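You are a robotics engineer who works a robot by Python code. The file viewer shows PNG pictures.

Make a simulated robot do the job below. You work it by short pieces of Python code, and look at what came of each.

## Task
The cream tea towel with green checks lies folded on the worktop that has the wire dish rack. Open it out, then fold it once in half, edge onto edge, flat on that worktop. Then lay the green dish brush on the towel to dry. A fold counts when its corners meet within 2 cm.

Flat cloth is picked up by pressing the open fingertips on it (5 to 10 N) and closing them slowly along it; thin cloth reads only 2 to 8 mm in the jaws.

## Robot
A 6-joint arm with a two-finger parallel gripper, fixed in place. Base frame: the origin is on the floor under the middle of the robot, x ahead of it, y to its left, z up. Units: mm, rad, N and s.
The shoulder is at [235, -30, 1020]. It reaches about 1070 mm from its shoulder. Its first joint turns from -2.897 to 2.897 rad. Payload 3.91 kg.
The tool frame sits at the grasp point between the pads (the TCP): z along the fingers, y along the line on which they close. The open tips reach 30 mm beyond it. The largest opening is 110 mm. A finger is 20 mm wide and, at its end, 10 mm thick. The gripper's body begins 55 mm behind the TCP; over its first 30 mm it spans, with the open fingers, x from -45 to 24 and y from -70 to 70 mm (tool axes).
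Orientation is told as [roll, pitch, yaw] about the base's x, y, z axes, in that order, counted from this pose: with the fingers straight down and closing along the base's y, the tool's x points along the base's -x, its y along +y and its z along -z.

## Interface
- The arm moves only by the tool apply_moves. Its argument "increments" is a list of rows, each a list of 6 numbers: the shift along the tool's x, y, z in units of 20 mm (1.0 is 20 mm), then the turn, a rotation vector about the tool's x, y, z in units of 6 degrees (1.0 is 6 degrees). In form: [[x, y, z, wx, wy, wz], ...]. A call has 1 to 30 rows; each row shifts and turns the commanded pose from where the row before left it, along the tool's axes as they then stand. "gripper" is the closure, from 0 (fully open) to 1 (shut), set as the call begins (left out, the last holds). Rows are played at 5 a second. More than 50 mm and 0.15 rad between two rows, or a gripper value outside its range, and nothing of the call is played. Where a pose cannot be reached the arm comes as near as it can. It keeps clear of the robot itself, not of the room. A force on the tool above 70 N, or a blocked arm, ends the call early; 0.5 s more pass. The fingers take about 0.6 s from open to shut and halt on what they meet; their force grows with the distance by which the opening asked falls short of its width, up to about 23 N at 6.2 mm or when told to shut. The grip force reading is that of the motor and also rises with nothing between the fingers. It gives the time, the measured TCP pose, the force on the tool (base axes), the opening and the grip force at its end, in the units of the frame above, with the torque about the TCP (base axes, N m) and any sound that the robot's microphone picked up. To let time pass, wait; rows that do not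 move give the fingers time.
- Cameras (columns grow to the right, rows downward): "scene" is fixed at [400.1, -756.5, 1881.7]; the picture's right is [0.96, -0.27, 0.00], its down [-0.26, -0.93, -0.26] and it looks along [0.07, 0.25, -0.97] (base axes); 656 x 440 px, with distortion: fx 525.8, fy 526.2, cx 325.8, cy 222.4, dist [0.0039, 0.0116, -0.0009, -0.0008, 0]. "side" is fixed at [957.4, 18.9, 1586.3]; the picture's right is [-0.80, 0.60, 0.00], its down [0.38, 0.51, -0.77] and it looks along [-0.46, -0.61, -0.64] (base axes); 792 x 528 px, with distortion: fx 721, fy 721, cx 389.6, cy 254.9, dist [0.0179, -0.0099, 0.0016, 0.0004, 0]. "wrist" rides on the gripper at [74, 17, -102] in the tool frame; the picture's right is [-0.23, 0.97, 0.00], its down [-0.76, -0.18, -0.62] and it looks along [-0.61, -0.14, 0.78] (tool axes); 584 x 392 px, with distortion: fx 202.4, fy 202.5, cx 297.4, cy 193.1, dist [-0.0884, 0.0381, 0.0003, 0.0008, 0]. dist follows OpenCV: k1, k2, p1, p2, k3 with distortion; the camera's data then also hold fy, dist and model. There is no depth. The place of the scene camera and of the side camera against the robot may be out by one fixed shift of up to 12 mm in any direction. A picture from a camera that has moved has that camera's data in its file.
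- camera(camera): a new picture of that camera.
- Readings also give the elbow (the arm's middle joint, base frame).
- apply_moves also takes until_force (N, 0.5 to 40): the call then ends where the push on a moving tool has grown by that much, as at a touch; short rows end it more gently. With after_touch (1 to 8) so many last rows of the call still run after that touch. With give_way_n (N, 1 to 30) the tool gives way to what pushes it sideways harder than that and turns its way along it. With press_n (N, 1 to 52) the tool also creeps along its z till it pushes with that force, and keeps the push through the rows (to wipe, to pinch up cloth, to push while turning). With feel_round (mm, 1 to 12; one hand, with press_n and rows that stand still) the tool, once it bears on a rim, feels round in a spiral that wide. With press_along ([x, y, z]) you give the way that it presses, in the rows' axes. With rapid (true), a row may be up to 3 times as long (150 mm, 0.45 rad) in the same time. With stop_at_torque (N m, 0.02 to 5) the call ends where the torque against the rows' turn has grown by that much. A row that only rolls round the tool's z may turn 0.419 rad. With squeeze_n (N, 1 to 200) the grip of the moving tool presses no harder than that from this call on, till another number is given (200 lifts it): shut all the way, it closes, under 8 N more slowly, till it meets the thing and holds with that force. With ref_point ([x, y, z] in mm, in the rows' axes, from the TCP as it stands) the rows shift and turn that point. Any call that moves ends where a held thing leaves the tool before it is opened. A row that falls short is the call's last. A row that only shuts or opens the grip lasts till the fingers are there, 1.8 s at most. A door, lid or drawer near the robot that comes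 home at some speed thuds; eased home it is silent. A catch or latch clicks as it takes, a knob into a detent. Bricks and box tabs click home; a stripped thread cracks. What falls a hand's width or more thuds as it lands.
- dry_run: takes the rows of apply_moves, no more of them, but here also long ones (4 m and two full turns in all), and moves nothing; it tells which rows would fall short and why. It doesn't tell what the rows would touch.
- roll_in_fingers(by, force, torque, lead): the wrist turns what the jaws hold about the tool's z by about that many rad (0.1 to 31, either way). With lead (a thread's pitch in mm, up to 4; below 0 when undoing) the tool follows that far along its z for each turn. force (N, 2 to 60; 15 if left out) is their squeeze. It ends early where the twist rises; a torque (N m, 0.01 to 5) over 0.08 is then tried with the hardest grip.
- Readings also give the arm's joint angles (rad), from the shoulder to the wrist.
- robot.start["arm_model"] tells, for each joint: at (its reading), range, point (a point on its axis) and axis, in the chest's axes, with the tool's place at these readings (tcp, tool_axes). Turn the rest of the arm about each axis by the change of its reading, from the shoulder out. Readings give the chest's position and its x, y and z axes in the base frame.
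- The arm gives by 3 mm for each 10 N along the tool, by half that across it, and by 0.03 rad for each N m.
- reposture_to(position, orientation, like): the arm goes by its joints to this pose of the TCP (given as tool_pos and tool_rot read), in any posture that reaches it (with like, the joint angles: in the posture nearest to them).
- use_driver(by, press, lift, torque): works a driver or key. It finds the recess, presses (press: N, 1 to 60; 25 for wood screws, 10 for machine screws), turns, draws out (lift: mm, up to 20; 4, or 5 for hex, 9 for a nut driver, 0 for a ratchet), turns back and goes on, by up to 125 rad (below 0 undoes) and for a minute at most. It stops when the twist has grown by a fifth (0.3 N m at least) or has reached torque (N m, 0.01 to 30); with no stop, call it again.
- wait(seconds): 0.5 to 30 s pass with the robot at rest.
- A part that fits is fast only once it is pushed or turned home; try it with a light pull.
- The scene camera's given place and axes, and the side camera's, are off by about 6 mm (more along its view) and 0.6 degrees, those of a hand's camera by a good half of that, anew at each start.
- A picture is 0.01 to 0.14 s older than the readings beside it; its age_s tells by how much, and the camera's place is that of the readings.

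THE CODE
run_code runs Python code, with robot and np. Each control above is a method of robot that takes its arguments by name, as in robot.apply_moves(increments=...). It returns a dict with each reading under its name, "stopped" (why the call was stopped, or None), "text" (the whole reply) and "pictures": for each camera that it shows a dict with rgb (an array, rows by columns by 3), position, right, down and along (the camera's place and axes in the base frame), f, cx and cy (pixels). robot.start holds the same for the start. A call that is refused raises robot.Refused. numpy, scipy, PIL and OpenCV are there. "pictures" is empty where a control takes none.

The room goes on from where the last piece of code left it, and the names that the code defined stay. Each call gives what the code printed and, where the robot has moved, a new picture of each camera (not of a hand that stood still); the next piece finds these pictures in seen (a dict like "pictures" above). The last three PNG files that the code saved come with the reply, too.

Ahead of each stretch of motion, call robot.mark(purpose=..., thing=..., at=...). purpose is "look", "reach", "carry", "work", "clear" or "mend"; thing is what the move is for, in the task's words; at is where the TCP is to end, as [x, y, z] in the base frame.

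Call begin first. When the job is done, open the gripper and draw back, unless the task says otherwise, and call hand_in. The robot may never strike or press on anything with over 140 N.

Request:
begin()

```text
The code runs in /workdir/runs/start0.
time_s: 0.0
tool_pos: [172.0, -425.1, 1129.5]
tool_rot: [0.001, 0.0, 0.001]
contact_force: [0.0, -0.2, 0.5]
wrist_torque: [-0.02, -0.01, -0.01]
grip_width: 109.8
finger_force: 0.2
joint angles: [1.728, -0.133, 0.0, 2.072, 0.0, 1.203, -1.728]
elbow: [237.5, -12.6, 1449.3]
chest position: [233.3, -0.2, 1020.4]
chest axes: [[1.0, 0.0004, -0.0001], [-0.0004, 1.0, 0.0001], [0.0001, -0.0001, 1.0]]
at 0 s; pictures: scene, wrist, side
```

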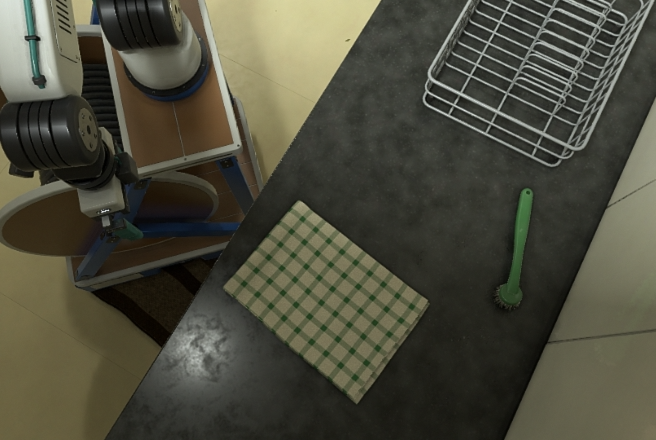

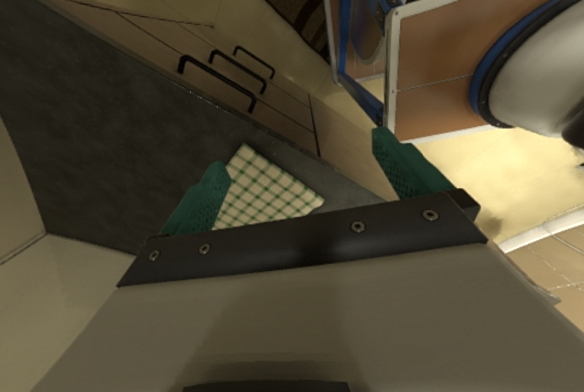

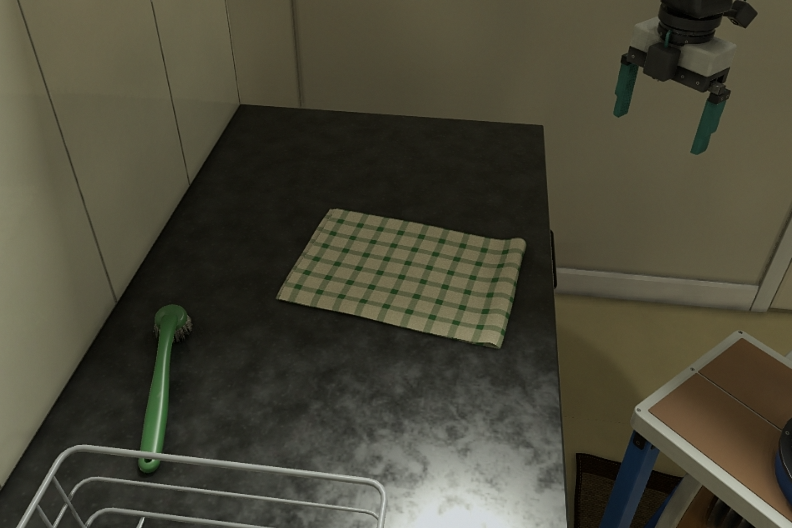

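```python
import cv2, json
from PIL import Image
print(robot.start.keys())
for k,v in robot.start.items():
    if k!='pictures': print(k, v)
P=robot.start['pictures']
for k,v in P.items():
    print(k,{a:(b if a!='rgb' else b.shape) for a,b in v.items()})
def crop(p,box,s,name,gain=1.0):
    im=Image.fromarray(np.clip(p['rgb'].astype(float)*gain,0,255).astype(np.uint8)).crop(box)
    im=im.resize((im.width*s,im.height*s),Image.BICUBIC); im.save(name)
crop(P['scene'],(210,185,450,415),5,'a.png',1.5)
crop(P['side'],(260,190,550,365),5,'b.png',1.5)
crop(P['wrist'],(190,120,350,250),6,'c.png',1.3)
```

```text
dict_keys(['stopped', 'text', 'time_s', 'tool_pos', 'tool_rot', 'contact_force', 'wrist_torque', 'grip_width', 'finger_force', 'joint angles', 'elbow', 'chest position', 'chest axes', 'pictures', 'arm_model'])
stopped None
text time_s: 0.0
tool_pos: [172.0, -425.1, 1129.5]
tool_rot: [0.001, 0.0, 0.001]
contact_force: [0.0, -0.2, 0.5]
wrist_torque: [-0.02, -0.01, -0.01]
grip_width: 109.8
finger_force: 0.2
joint angles: [1.728, -0.133, 0.0, 2.072, 0.0, 1.203, -1.728]
elbow: [237.5, -12.6, 1449.3]
chest position: [233.3, -0.2, 1020.4]
chest axes: [[1.0, 0.0004, -0.0001], [-0.0004, 1.0, 0.0001], [0.0001, -0.0001, 1.0]]
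time_s 0.0
tool_pos [172.0, -425.1, 1129.5]
tool_rot [0.001, 0.0, 0.001]
contact_force [0.0, -0.2, 0.5]
wrist_torque [-0.02, -0.01, -0.01]
grip_width 109.8
finger_force 0.2
joint angles [1.728, -0.133, 0.0, 2.072, 0.0, 1.203, -1.728]
elbow [237.5, -12.6, 1449.3]
chest position [233.3, -0.2, 1020.4]
chest axes [[1.0, 0.0004, -0.0001], [-0.0004, 1.0, 0.0001], [0.0001, -0.0001, 1.0]]
arm_model {'at': [1.7284, -0.13299, 0.0, 2.07153, -0.00035, 1.20288, -1.7284], 'range': [[-2.86234, 2.86234], [-1.46608, 2.05949], [0.0, 0.0], [0.03491, 2.56563], [-2.86234, 2.86234], [-2.00713, 2.00713], [-3.00197, 3.00197]], 'point': [[-0.1, -30.0, -149.9], [-0.1, -29.9, 0.1], [2.6, -13.1, 128.0], [2.4, -14.2, 431.8], [-20.1, -155.7, 420.9], [-62.9, -425.1, 315.8], [-62.9, -425.2, 245.8]], 'axis': [[0.0001, -0.0001, -1.0], [0.9876, -0.157, 0.0001], [0.0, 0.0, 0.0], [0.9876, -0.157, 0.0001], [-0.1464, -0.9216, -0.3595], [0.9876, -0.1568, -0.0002], [-0.0003, -0.0001, -1.0]], 'slides': [False, False, False, False, False, False, False], 'tcp': [-63.0, -425.2, 110.8], 'tool_axes': [[-1.0, -0.0002, 0.0003], [-0.0002, 1.0, -0.0001], [-0.0003, -0.0001, -1.0]]}
scene {'position': array([ 400.1, -756.5, 1881.7]), 'right': array([ 0.9627, -0.2706,  0.    ]), 'down': array([-0.2614, -0.93  , -0.2585]), 'along': array([ 0.0699,  0.2489, -0.966 ]), 'f': 525.8, 'cx': 325.8, 'cy': 222.4, 'fy': 526.2, 'dist': array([ 0.0039,  0.0116, -0.0009, -0.0008,  0.    ]), 'model': 'radial', 'age_s': 0.061, 'rgb': (440, 656, 3)}
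wrist {'position': array([  98.5, -408.5, 1232.1]), 'right': array([ 2.259e-01,  9.742e-01, -5.000e-04]), 'down': array([ 0.7624, -0.1765,  0.6227]), 'along': array([ 0.6065, -0.1409, -0.7825]), 'f': 202.4, 'cx': 297.4, 'cy': 193.1, 'fy': 202.5, 'dist': array([-0.0884,  0.0381,  0.0003,  0.0008,  0.    ]), 'model': 'radial', 'age_s': 0.036, 'rgb': (392, 584, 3)}
side {'position': array([ 957.4,   18.9, 1586.3]), 'right': array([-0.7978,  0.6029,  0.    ]), 'down': array([ 0.3843,  0.5085, -0.7705]), 'along': array([-0.4646, -0.6147, -0.6374]), 'f': 721.0, 'cx': 389.6, 'cy': 254.9, 'fy': 721.0, 'dist': array([ 0.0179, -0.0099,  0.0016,  0.0004,  0.    ]), 'model': 'radial', 'age_s': 0.072, 'rgb': (528, 792, 3)}
at 0 s; pictures: a.png, b.png, c.png
```

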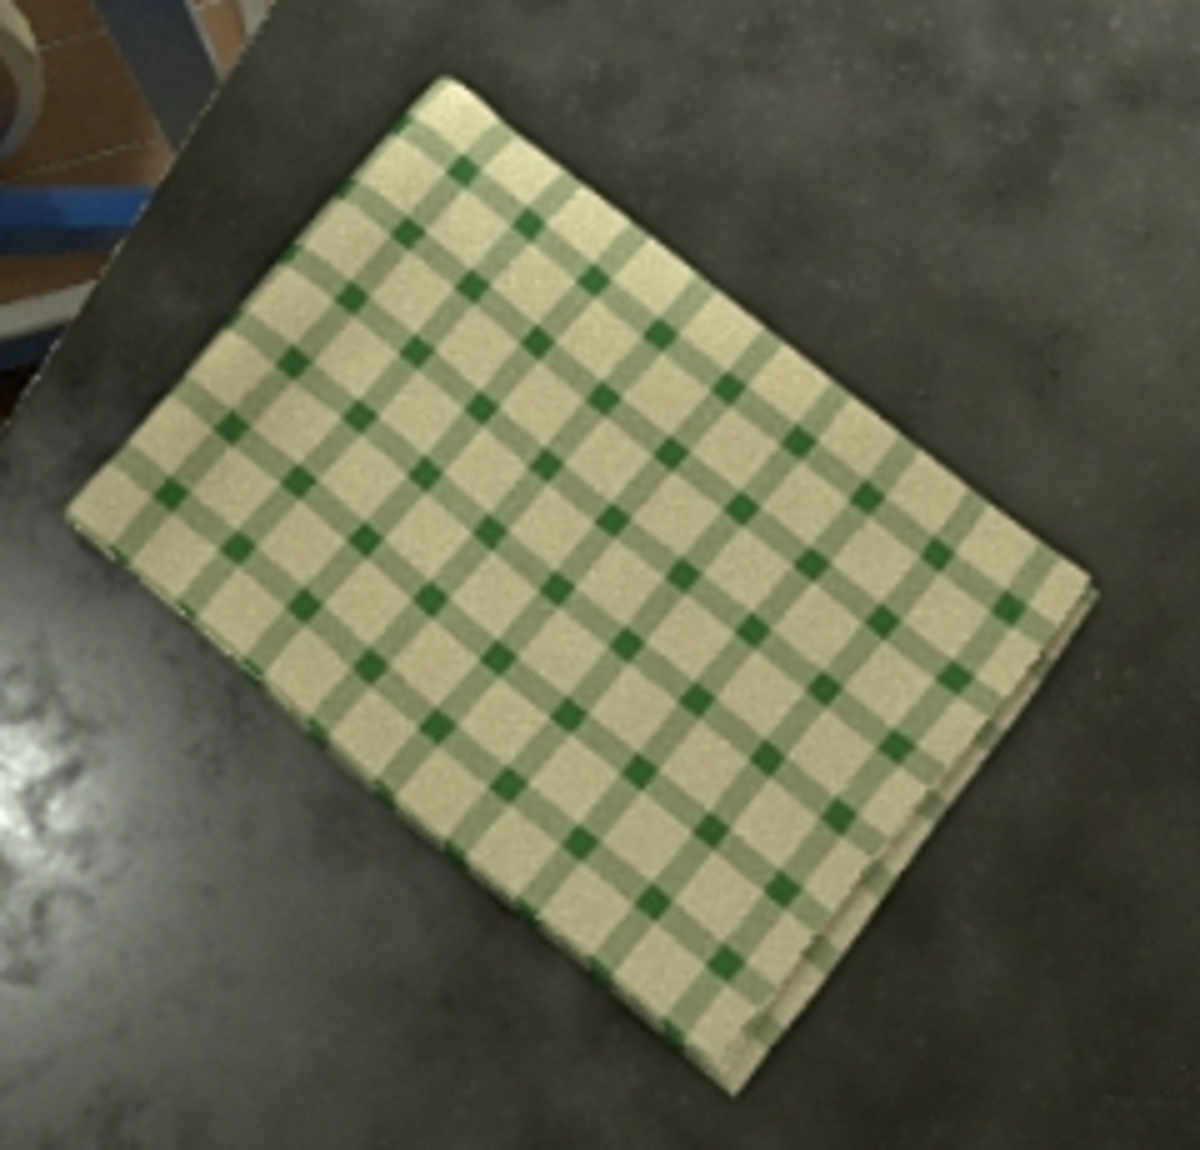

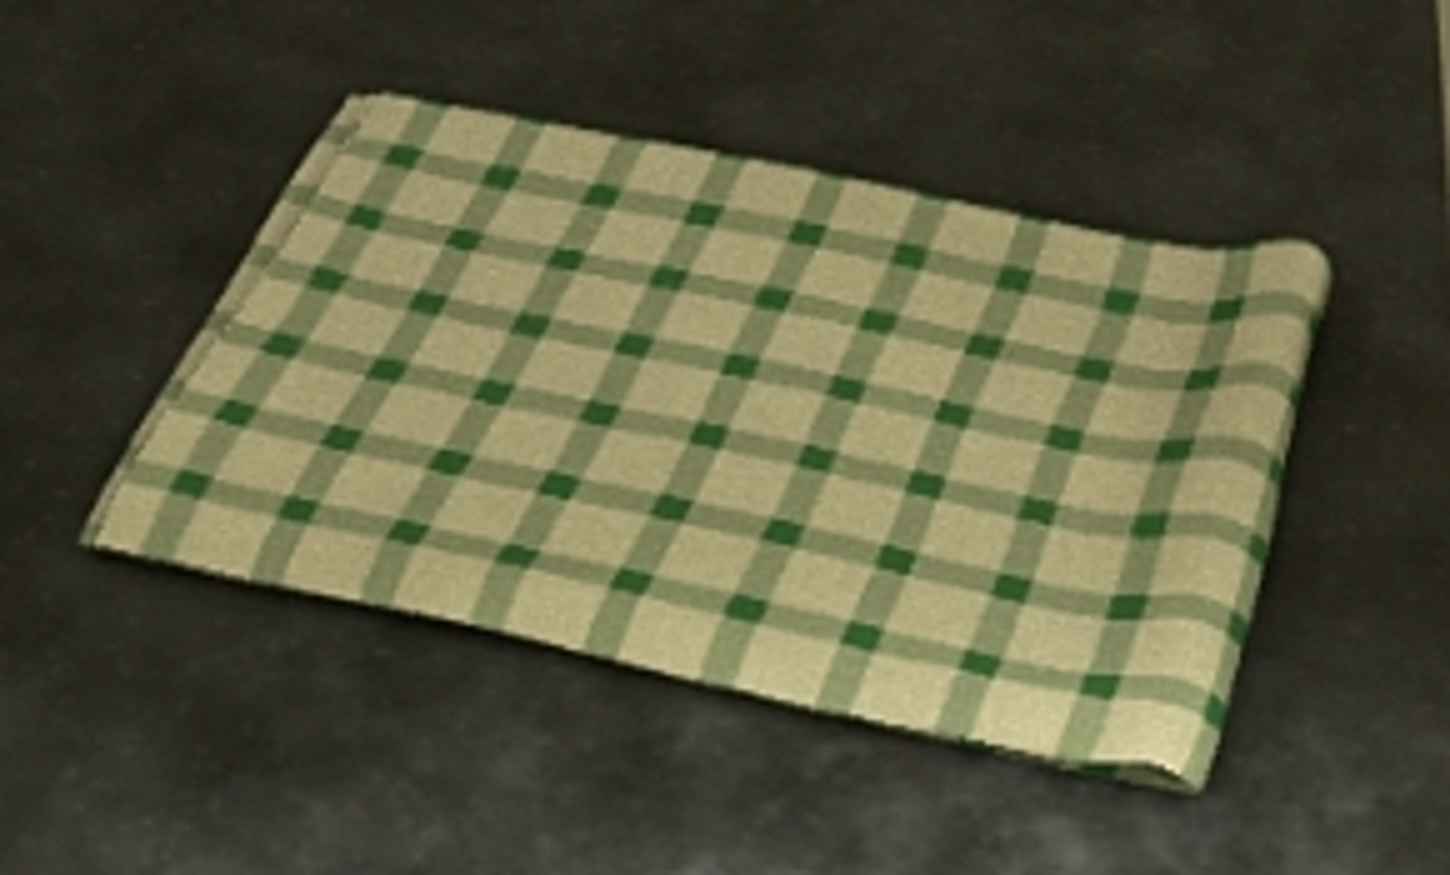

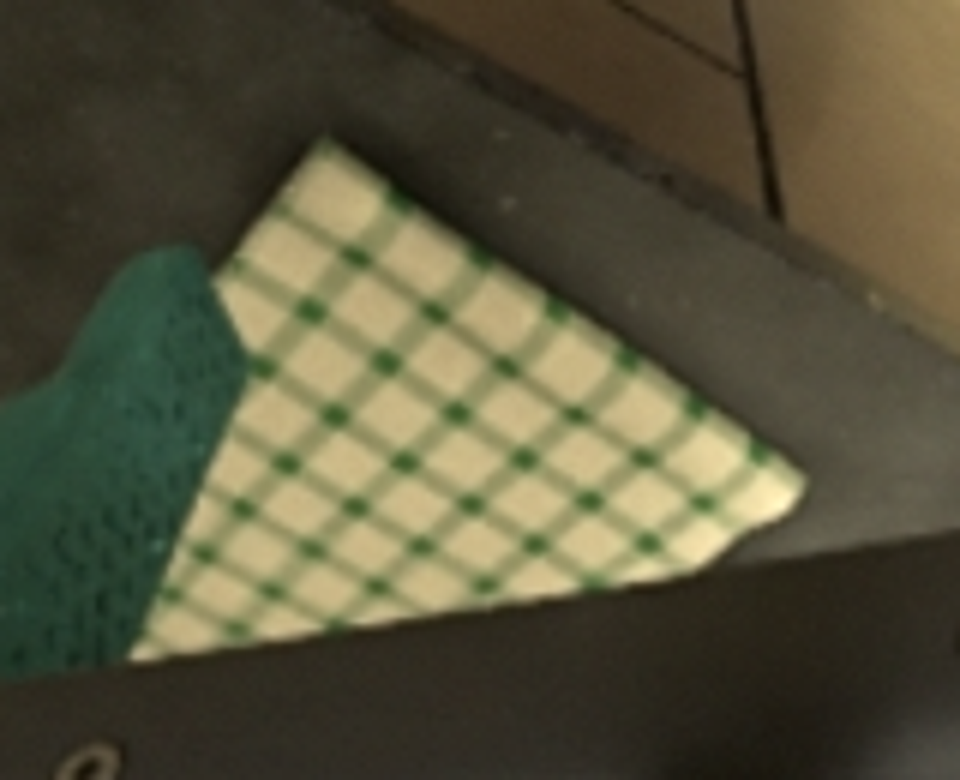

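```python
def K(p): return np.array([[p['f'],0,p['cx']],[0,p.get('fy',p['f']),p['cy']],[0,0,1.]])
def Rm(p): return np.array([p['right'],p['down'],p['along']])
def ray(p,uv):
    x=cv2.undistortPoints(np.array([[uv]],float),K(p),np.array(p['dist'],float))[0,0]
    d=Rm(p).T@np.array([x[0],x[1],1]); return np.array(p['position'],float),d/np.linalg.norm(d)
def onz(p,uv,z):
    o,d=ray(p,uv); return o+d*(z-o[2])/d[2]
def proj(p,X):
    X=np.atleast_2d(np.array(X,float)); c=(X-p['position'])@Rm(p).T
    return cv2.projectPoints(c,np.zeros(3),np.zeros(3),K(p),np.array(p['dist'],float))[0][:,0]
def tri(obs):
    A=np.zeros((3,3));b=np.zeros(3);rs=[]
    for p,uv in obs:
        o,d=ray(p,uv);M=np.eye(3)-np.outer(d,d);A+=M;b+=M@o;rs.append((o,M))
    X=np.linalg.solve(A,b);return X,[np.linalg.norm(M@(X-o)) for o,M in rs]
sc=lambda x,y:(210+(x+.5)/5-.5,185+(y+.5)/5-.5)
sd=lambda x,y:(260+(x+.5)/5-.5,190+(y+.5)/5-.5)
wr=lambda x,y:(190+(x+.5)/6-.5,120+(y+.5)/6-.5)
np.set_printoptions(precision=1,suppress=True)
pairs={'dot near-fold rackside':((462,170),(1100,686)),'dot near-fold far':((171,494),(1225,310)),'dot free rackside':((1010,608),(190,484)),'dot free far':((724,963),(402,156)),
'corner free rack':((1098,592),(82,543)),'corner free far':((735,1097),(350,97)),'fold rack':((445,75),(1203,785)),'fold far':((66,515),(1328,255)),'mid':((612,520),(708,435))}
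for k,(a,b) in pairs.items():
    print(k,*tri([(P['scene'],sc(*a)),(P['side'],sd(*b))]))
print(tri([(P['scene'],sc(462,170)),(P['side'],sd(1100,686)),(P['wrist'],wr(703,503))]))
print(tri([(P['scene'],sc(171,494)),(P['side'],sd(1225,310)),(P['wrist'],wr(355,257))]))
crop(P['scene'],(470,170,560,325),6,'a.png',1.5)
crop(P['side'],(120,290,220,490),5,'b.png',1.5)
crop(P['side'],(440,300,540,365),12,'c.png',1.5)
```

```text
dot near-fold rackside [ 428.9 -473.9  867.2] [np.float64(1.1146508644014737), np.float64(1.1146508644014907)]
dot near-fold far [ 287.4 -570.   870.2] [np.float64(0.6305233097575758), np.float64(0.6305233097576207)]
dot free rackside [ 586.6 -699.3  866.7] [np.float64(0.43532622902016466), np.float64(0.43532622902040624)]
dot free far [ 444.7 -795.3  866.8] [np.float64(0.46155190179036754), np.float64(0.46155190179036926)]
corner free rack [ 622.4 -702.3  860.6] [np.float64(0.4254795083620304), np.float64(0.425479508361954)]
corner free far [ 435.3 -841.9  859.8] [np.float64(0.24313136933410393), np.float64(0.24313136933400398)]
fold rack [ 431.6 -431.8  864.6] [np.float64(2.606304415840308), np.float64(2.6063044158402358)]
fold far [ 246.6 -567.2  874.3] [np.float64(1.3856236629863572), np.float64(1.3856236629863479)]
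mid [ 449.  -625.2  865. ] [np.float64(0.4017483924681996), np.float64(0.4017483924680013)]
(array([ 427.2, -469.4,  861.4]), [np.float64(4.503236259710032), np.float64(6.598822833801342), np.float64(9.455533291442052)])
(array([ 285.2, -565.9,  863.1]), [np.float64(3.6350425093273535), np.float64(7.430203329445933), np.float64(9.645666409588316)])
at 0 s; pictures: a.png, b.png, c.png
```

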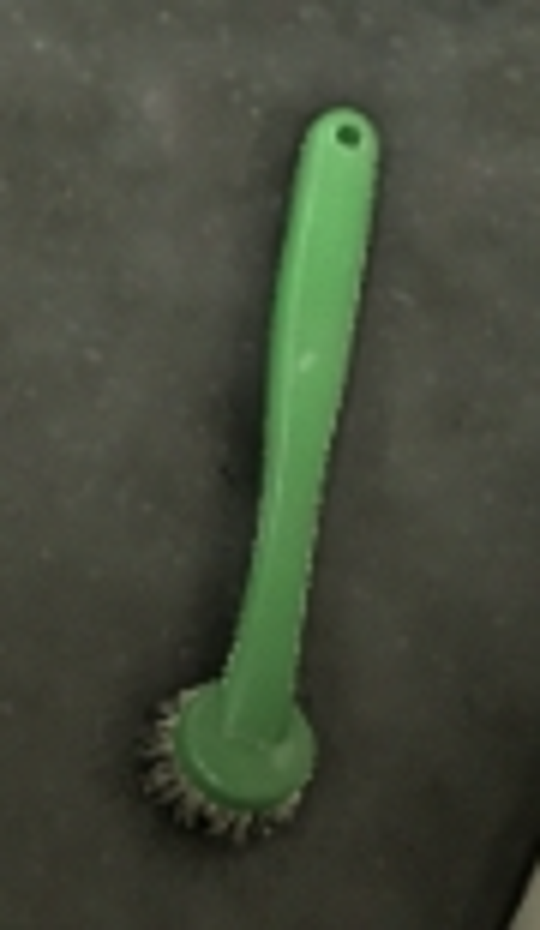

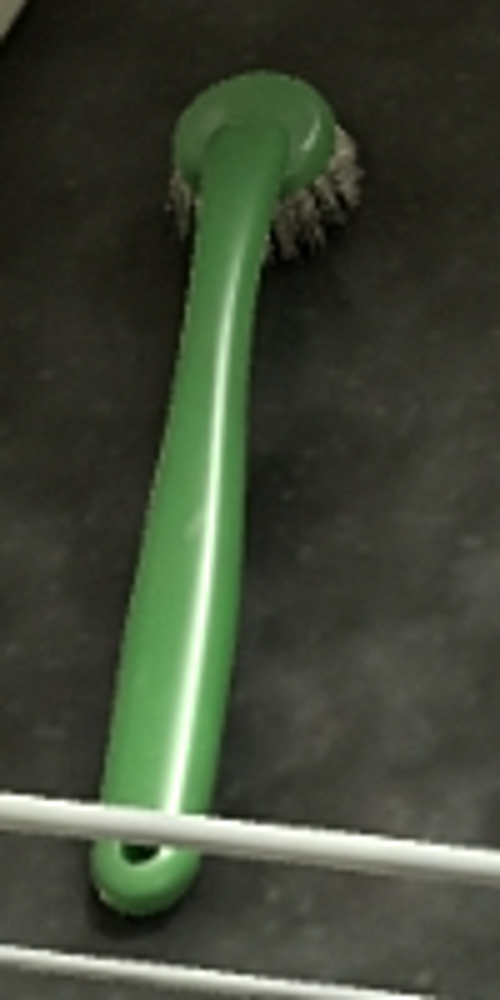

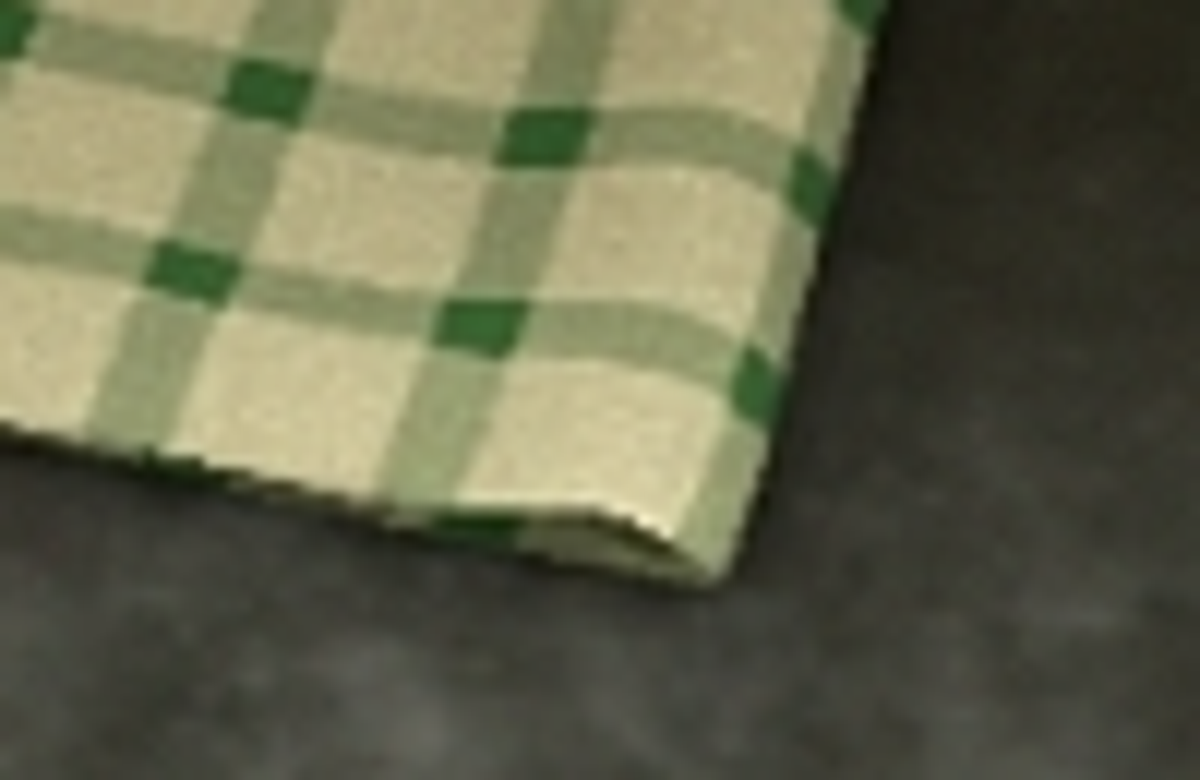

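```python
Z0=860
for n,uv in [('front',(381,0)),('front',(255,200)),('front',(106,439)),('wall',(655,103)),('wall',(549,341)),('wall',(505,439))]:
    print(n,onz(P['scene'],uv,Z0))
for n,uv in [('front',(543,126)),('front',(566,527)),('wall',(240,104)),('wall',(117,301)),('wall',(0,490))]:
    print('side',n,onz(P['side'],uv,Z0))
def ortho(p,c,ang,w,h,z,res=1.0):
    u=np.array([np.cos(ang),np.sin(ang)]);v=np.array([-u[1],u[0]])
    ii,jj=np.meshgrid(np.arange(0,w,res)-w/2,h/2-np.arange(0,h,res))
    X=np.stack([c[0]+ii*u[0]+jj*v[0],c[1]+ii*u[1]+jj*v[1],np.full(ii.shape,z)],-1).reshape(-1,3)
    cc=(X-p['position'])@Rm(p).T
    x=cc[:,0]/cc[:,2];y=cc[:,1]/cc[:,2];r2=x*x+y*y;k1,k2,p1,p2,k3=p['dist']
    s=1+k1*r2+k2*r2**2+k3*r2**3
    xd=x*s+2*p1*x*y+p2*(r2+2*x*x);yd=y*s+p1*(r2+2*y*y)+2*p2*x*y
    U=(p['f']*xd+p['cx']);V=(p.get('fy',p['f'])*yd+p['cy'])
    U[cc[:,2]<1]=-9
    return cv2.remap(p['rgb'],U.reshape(ii.shape).astype(np.float32),V.reshape(ii.shape).astype(np.float32),cv2.INTER_CUBIC)
for nm,cam in (('a','scene'),('b','side')):
    im=ortho(P[cam],(500,-700),0,1400,1400,Z0,1.25)
    im=np.clip(im*1.5,0,255).astype(np.uint8)
    for x in range(-200,1201,100):
        i=int((x+200)/1.25);cv2.line(im,(i,0),(i,1119),(255,255,0),1) if x%200==0 else None;cv2.putText(im,str(x),(i+2,12),0,.4,(255,255,255))
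    for y in range(-1400,1,100):
        j=int(-y/1.25);cv2.line(im,(0,j),(1119,j),(255,255,0),1) if y%200==0 else None;cv2.putText(im,str(y),(2,j-2),0,.4,(255,255,255))
    Image.fromarray(im).save(nm+'.png')
```

```text
front [735.3 -26.  860. ]
front [ 348.2 -408.9  860. ]
front [ -17.9 -776.   860. ]
wall [1221.8 -430.2  860. ]
wall [ 818.7 -832.   860. ]
wall [ 676.8 -971.9  860. ]
side front [ -64.2 -820.4  860. ]
side front [ 554.1 -198.3  860. ]
side wall [  378.4 -1271.8   860. ]
side wall [ 810.1 -838.   860. ]
side wall [1029.7 -615.2  860. ]
at 0 s; pictures: a.png, b.png
```

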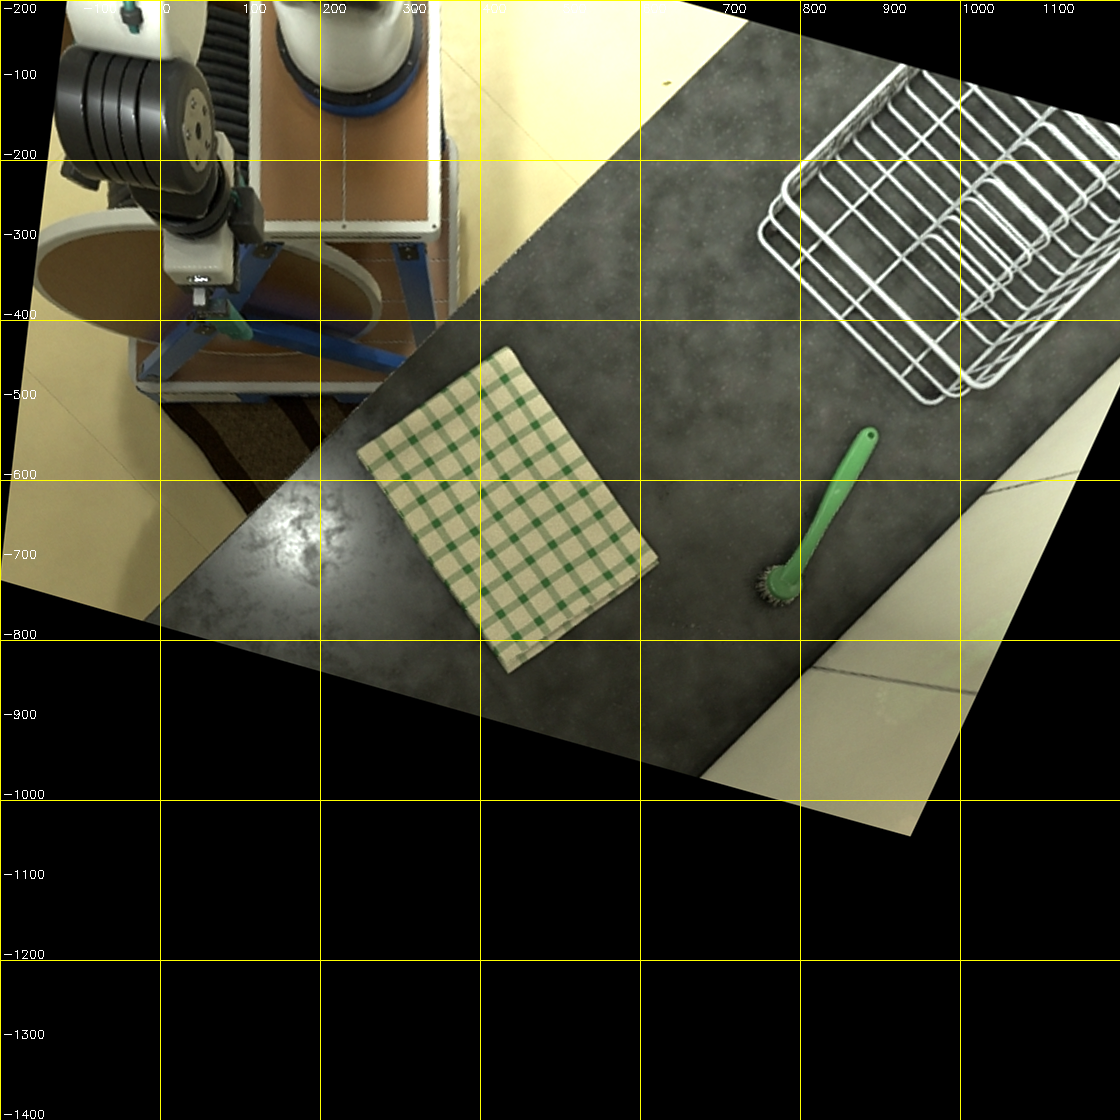

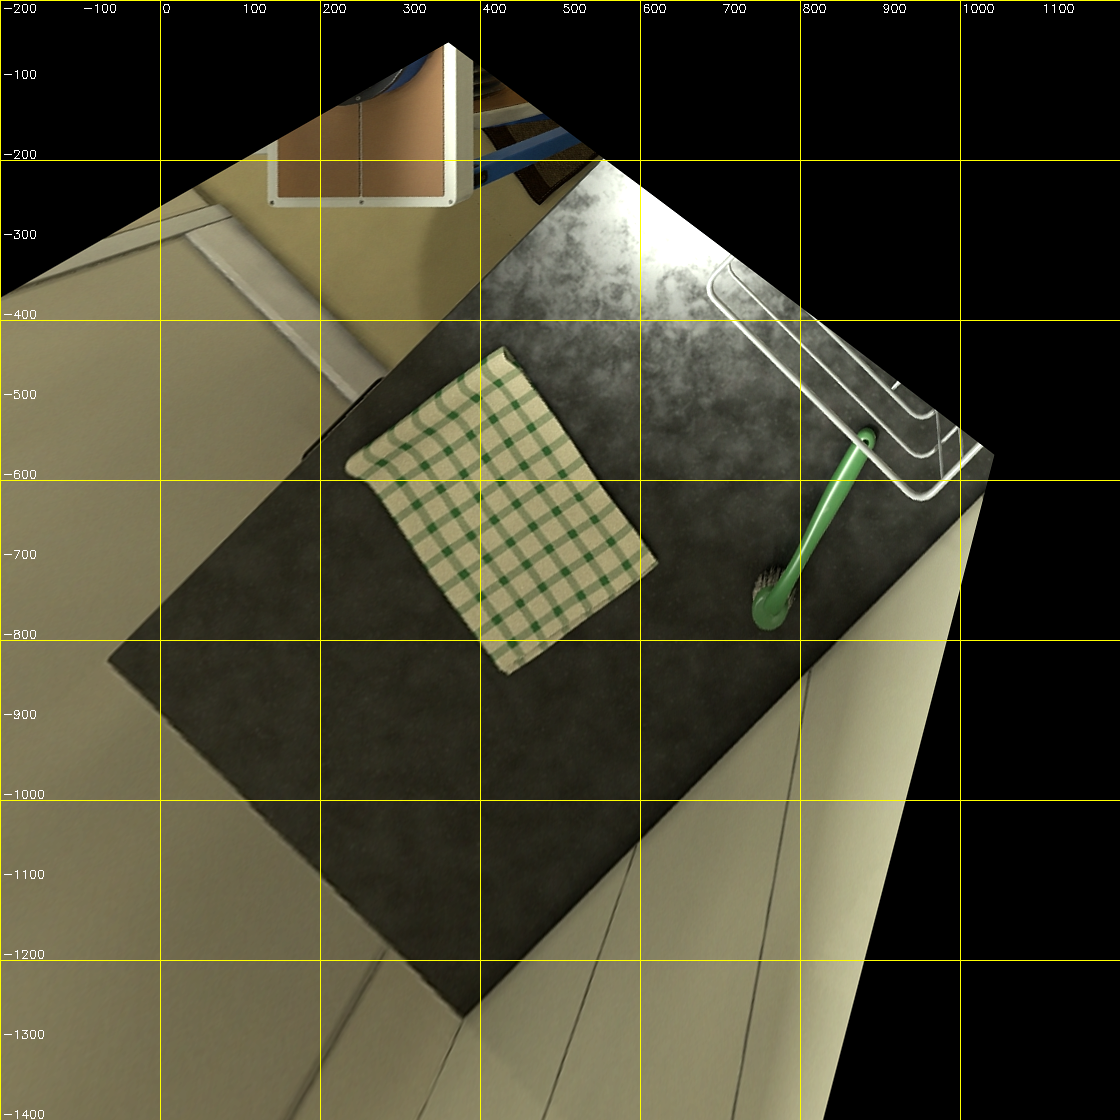

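```python
def avg(cam,n=8):
    ps=[robot.camera(camera=cam)['pictures'][cam] for _ in range(n)]
    p=dict(ps[-1]);p['rgb']=np.mean([q['rgb'].astype(float) for q in ps],0).astype(np.float32);return p
S0=avg('scene',12);D0=avg('side',12);W0=avg('wrist',6)
def crop(p,box,s,name=None,gain=1.0,gam=1.0):
    a=np.clip(p['rgb'].astype(np.float32)*gain/255,0,1)**gam*255
    a=a[box[1]:box[3],box[0]:box[2]]
    a=np.clip(cv2.resize(a,None,fx=s,fy=s,interpolation=cv2.INTER_LANCZOS4),0,255).astype(np.uint8)
    if name: Image.fromarray(a).save(name)
    return a
crop(D0,(270,200,380,320),10,'a.png',1.4,.8)
crop(S0,(300,290,435,410),9,'b.png',1.4,.8)
crop(D0,(400,215,535,360),8,'c.png',1.3,.8)
```

```text
at 0 s; pictures: a.png, b.png, c.png
```

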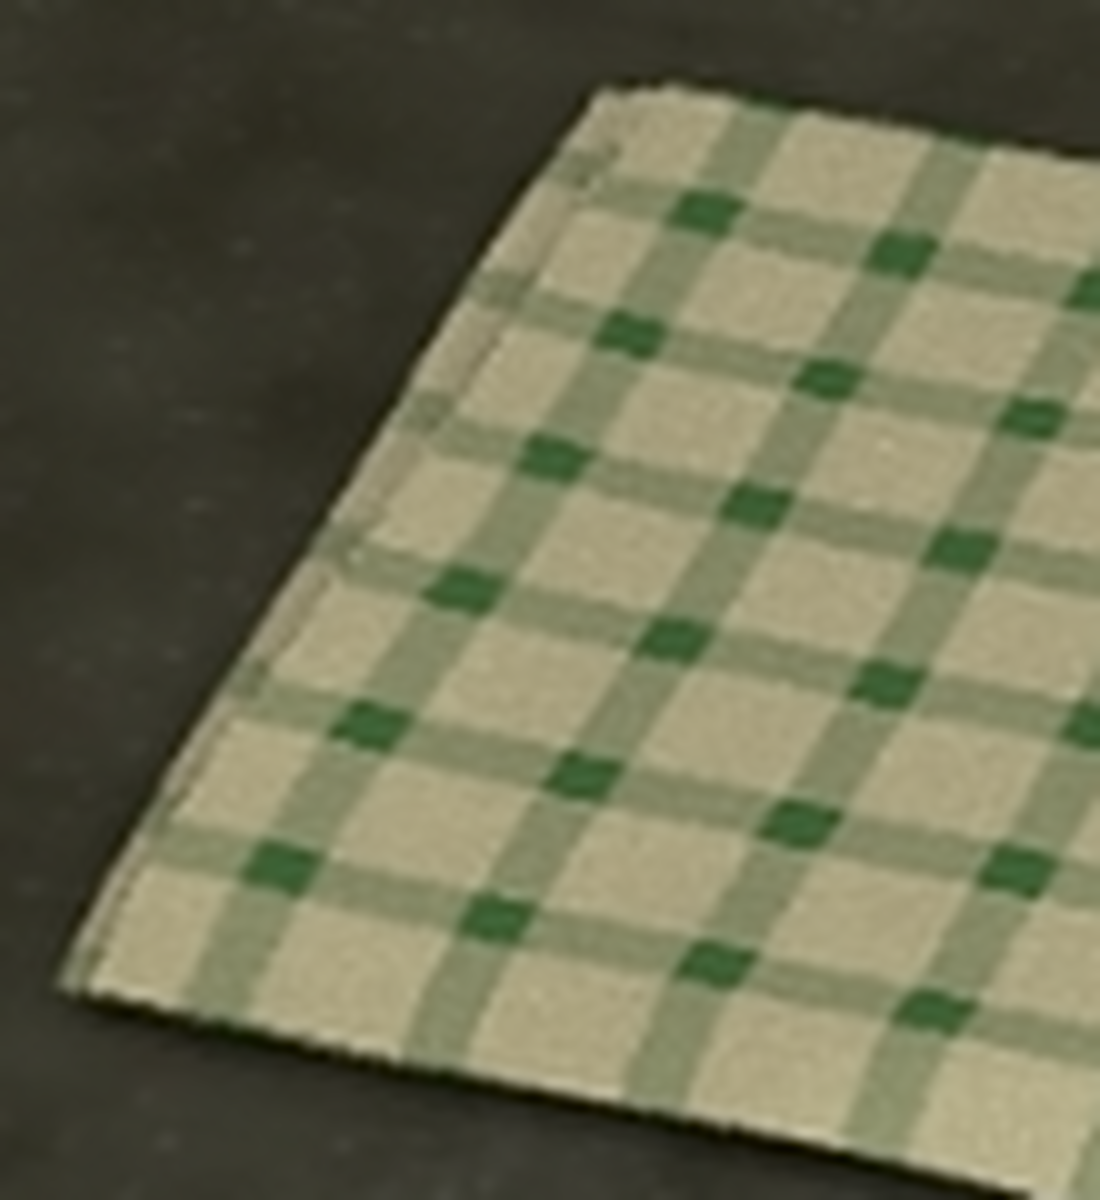

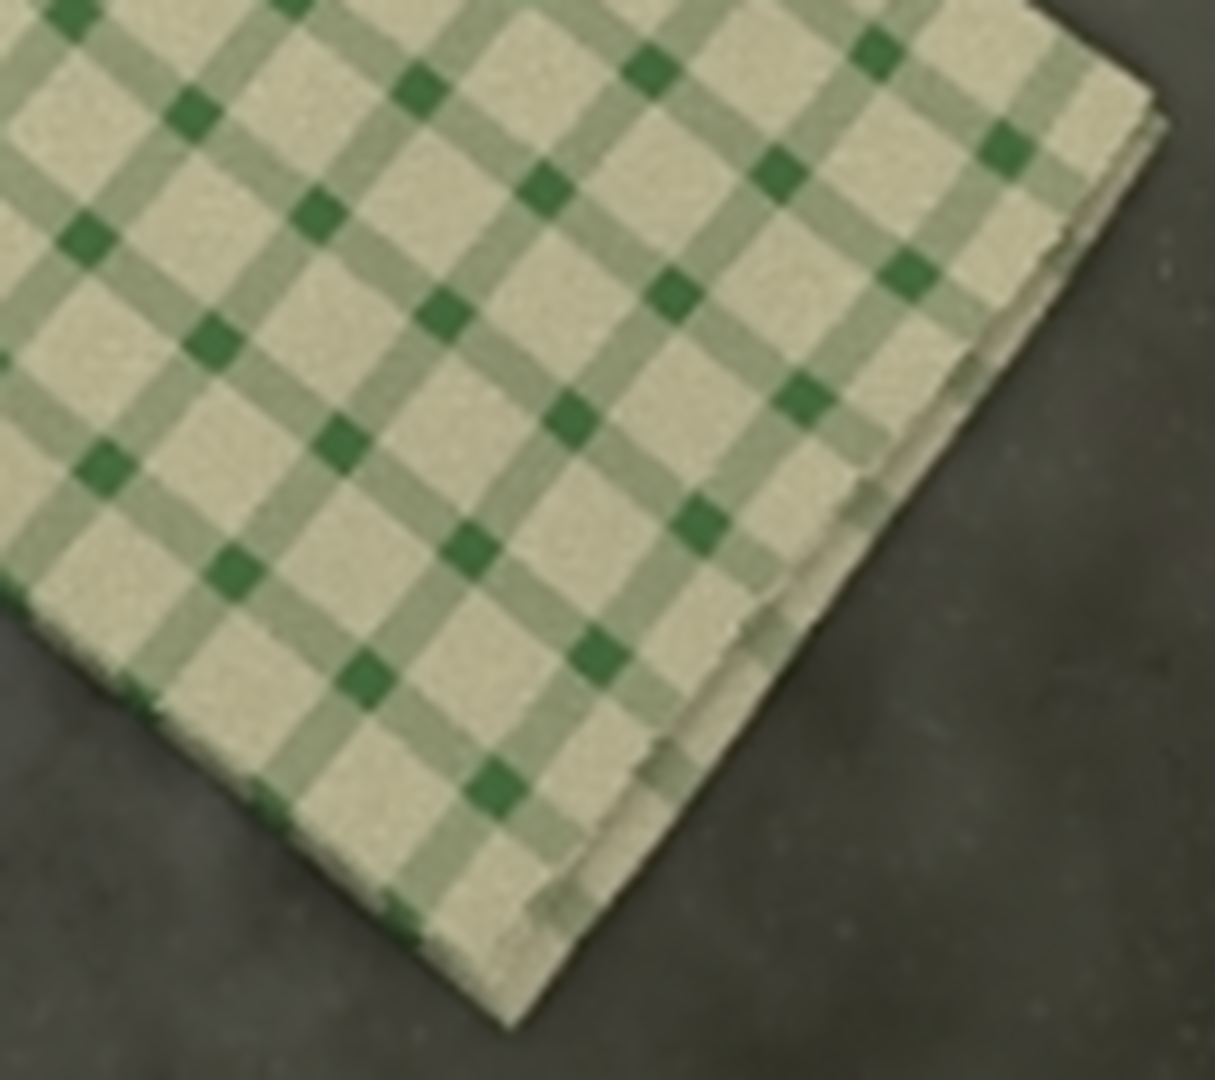

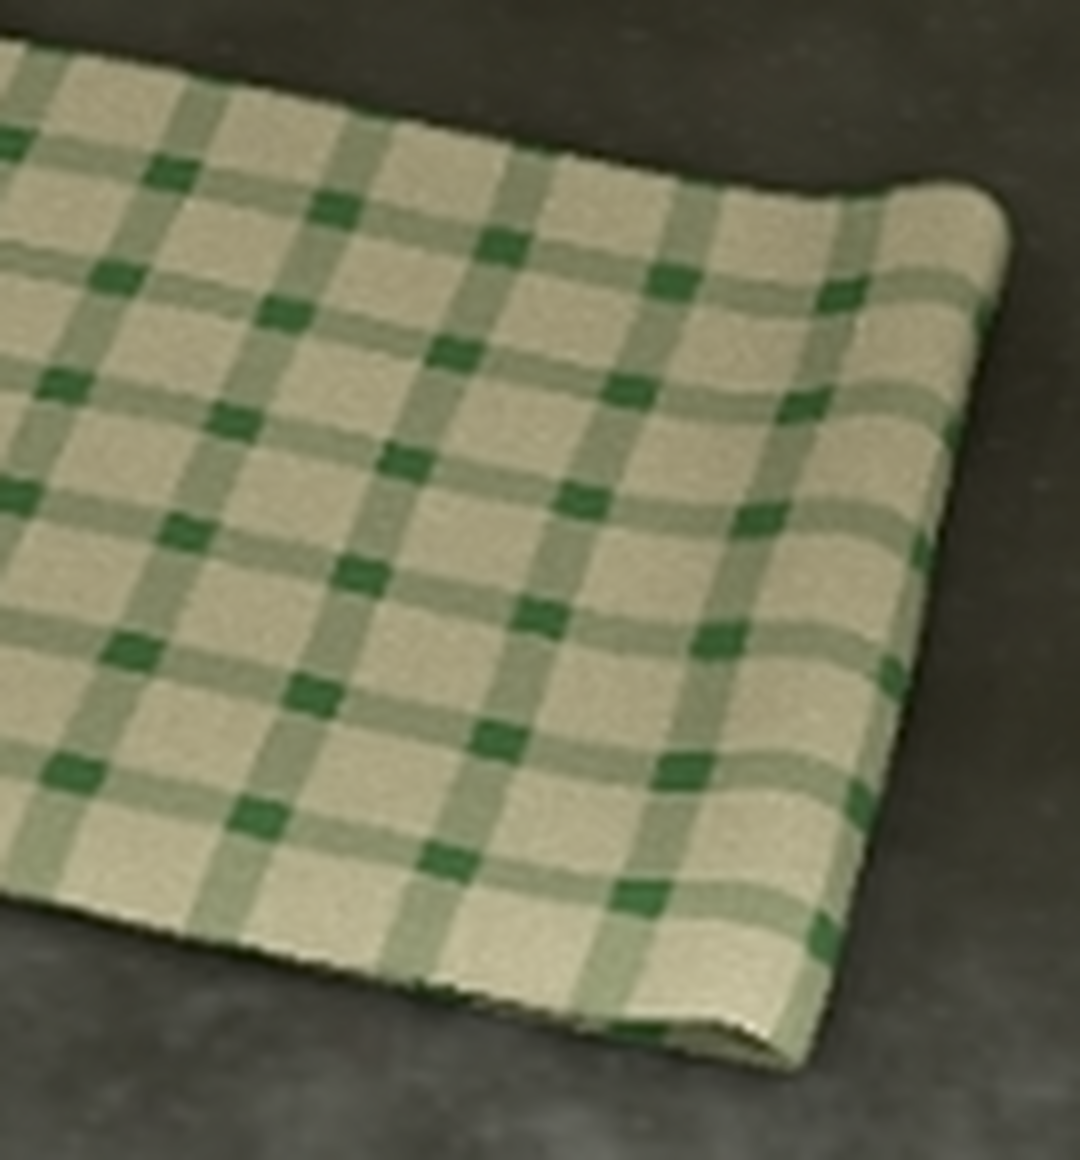

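```python
from scipy import ndimage as ndi
EU=np.array([1,1,0])/2**.5;EV=np.array([1,-1,0])/2**.5
def uv2(u,v,z=0): return EU*u+EV*v+np.array([0,0,z])
def touv(X): X=np.array(X,float);return np.stack([X@EU,X@EV,X[...,2]],-1)
def dots(p,box=None):
    a=p['rgb'].astype(np.float32)
    a4=cv2.resize(a,None,fx=4,fy=4,interpolation=cv2.INTER_CUBIC)
    g=(a4[...,1]-a4[...,0])/(a4[...,1]+a4[...,0]+10)
    m=(g>0.12)&(a4[...,1]>40)
    l,n=ndi.label(m);out=[]
    for i,s in enumerate(ndi.find_objects(l)):
        mm=l[s]==i+1
        if 60<mm.sum()<1500:
            yy,xx=np.nonzero(mm);out.append(((xx.mean()+s[1].start+.5)/4-.5,(yy.mean()+s[0].start+.5)/4-.5))
    return np.array(out)
def match(S,D,z=866,tol=9):
    a=dots(S);b=dots(D)
    A=np.array([onz(S,q,z) for q in a]);B=np.array([onz(D,q,z) for q in b]);res=[]
    for i in range(len(A)):
        d=np.linalg.norm(B-A[i],axis=1);j=d.argmin()
        if d[j]<tol:
            X,e=tri([(S,a[i]),(D,b[j])]);res.append([*touv(X),e[0]])
    return np.array(res)
M=match(S0,D0);M=M[np.argsort(M[:,1]-0.16*M[:,0])];print(M)
def hp(im):
    g=np.log(im.mean(-1)+5);return cv2.GaussianBlur(g,(0,0),1.5)-cv2.GaussianBlur(g,(0,0),8)
for c in [(-380,680),(-380,900),(90,700),(90,870),(-150,1050),(200,800)]:
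    X=uv2(*c);best=[]
    for z in range(835,875,1):
        a=hp(ortho(S0,X,np.pi/4,130,130,z));b=hp(ortho(D0,X,np.pi/4,130,130,z))
        r=cv2.matchTemplate(a,b[3:-3,3:-3],cv2.TM_CCOEFF_NORMED)
        best.append(r[3,3])
    print(c,835+np.argmax(best),round(float(max(best)),2))
crop(S0,(215,265,320,370),10,'a.png',1.4,.8)
crop(W0,(205,135,335,235),9,'b.png',1.1,.8)
crop(D0,(450,320,515,355),18,'c.png',1.3,.6)
```

```text
[[ -27.   606.6  866.3    1.4]
 [-199.8  606.1  870.1    0.7]
 [-166.1  612.8  869.5    0.8]
 [-132.4  620.4  869.2    1. ]
 [ -64.8  632.3  867.     1.2]
 [ -98.7  626.9  868.4    1.2]
 [ -31.9  638.6  867.4    1.4]
 [-204.7  638.8  866.1    0.6]
 [-171.2  645.7  865.3    0.6]
 [-137.5  653.2  865.2    0.8]
 [-104.3  659.5  865.     1. ]
 [ -70.7  665.4  864.7    1.1]
 [ -37.9  672.3  865.5    1.2]
 [-211.2  672.5  866.1    0.5]
 [-177.9  679.9  865.1    0.5]
 [-144.5  687.1  865.     0.6]
 [-111.3  693.1  865.     0.9]
 [ -77.8  699.3  864.9    0.9]
 [ -45.   706.2  864.6    1.1]
 [-218.6  706.3  866.1    0.4]
 [-185.4  713.5  865.2    0.4]
 [-151.7  720.4  865.1    0.5]
 [-118.4  726.4  865.1    0.7]
 [ -84.7  732.9  865.     0.8]
 [ -51.4  740.   865.     0.9]
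 [-225.5  740.1  866.2    0.3]
 [-192.   747.4  865.4    0.3]
 [-158.1  753.9  865.2    0.4]
 [-124.6  759.8  865.     0.6]
 [ -90.7  766.7  865.     0.7]
 [ -57.3  773.9  865.8    0.8]
 [-231.2  774.6  866.     0. ]
 [-197.6  781.6  865.4    0.2]
 [-163.5  787.8  865.1    0.3]
 [-129.8  793.7  865.1    0.4]
 [ -96.1  801.1  864.9    0.5]
 [ -62.8  808.1  866.4    0.6]
 [-236.4  808.7  866.2    0. ]
 [-202.7  815.3  865.4    0.1]
 [-168.6  821.2  865.3    0.2]
 [-135.2  827.4  865.     0.2]
 [-101.9  834.9  865.     0.4]
 [ -68.8  841.6  865.9    0.5]
 [-241.8  843.   866.1    0.1]
 [-208.3  849.4  865.4    0. ]
 [-174.7  855.1  865.4    0.1]
 [-141.3  861.7  865.     0.2]
 [-107.9  869.2  865.     0.3]
 [ -74.8  875.6  865.     0.4]
 [-247.7  876.9  866.9    0.1]
 [-214.2  882.8  866.4    0.1]
 [-180.5  888.7  866.7    0.1]
 [-147.   895.6  866.4    0. ]
 [-113.4  903.1  866.5    0.2]
 [ -80.   909.   866.6    0.3]]
(-380, 680) 854 0.13
(-380, 900) 843 0.05
(90, 700) 858 0.43
(90, 870) 857 0.72
(-150, 1050) 859 0.8
(200, 800) 857 0.31
at 0 s; pictures: a.png, b.png, c.png
```

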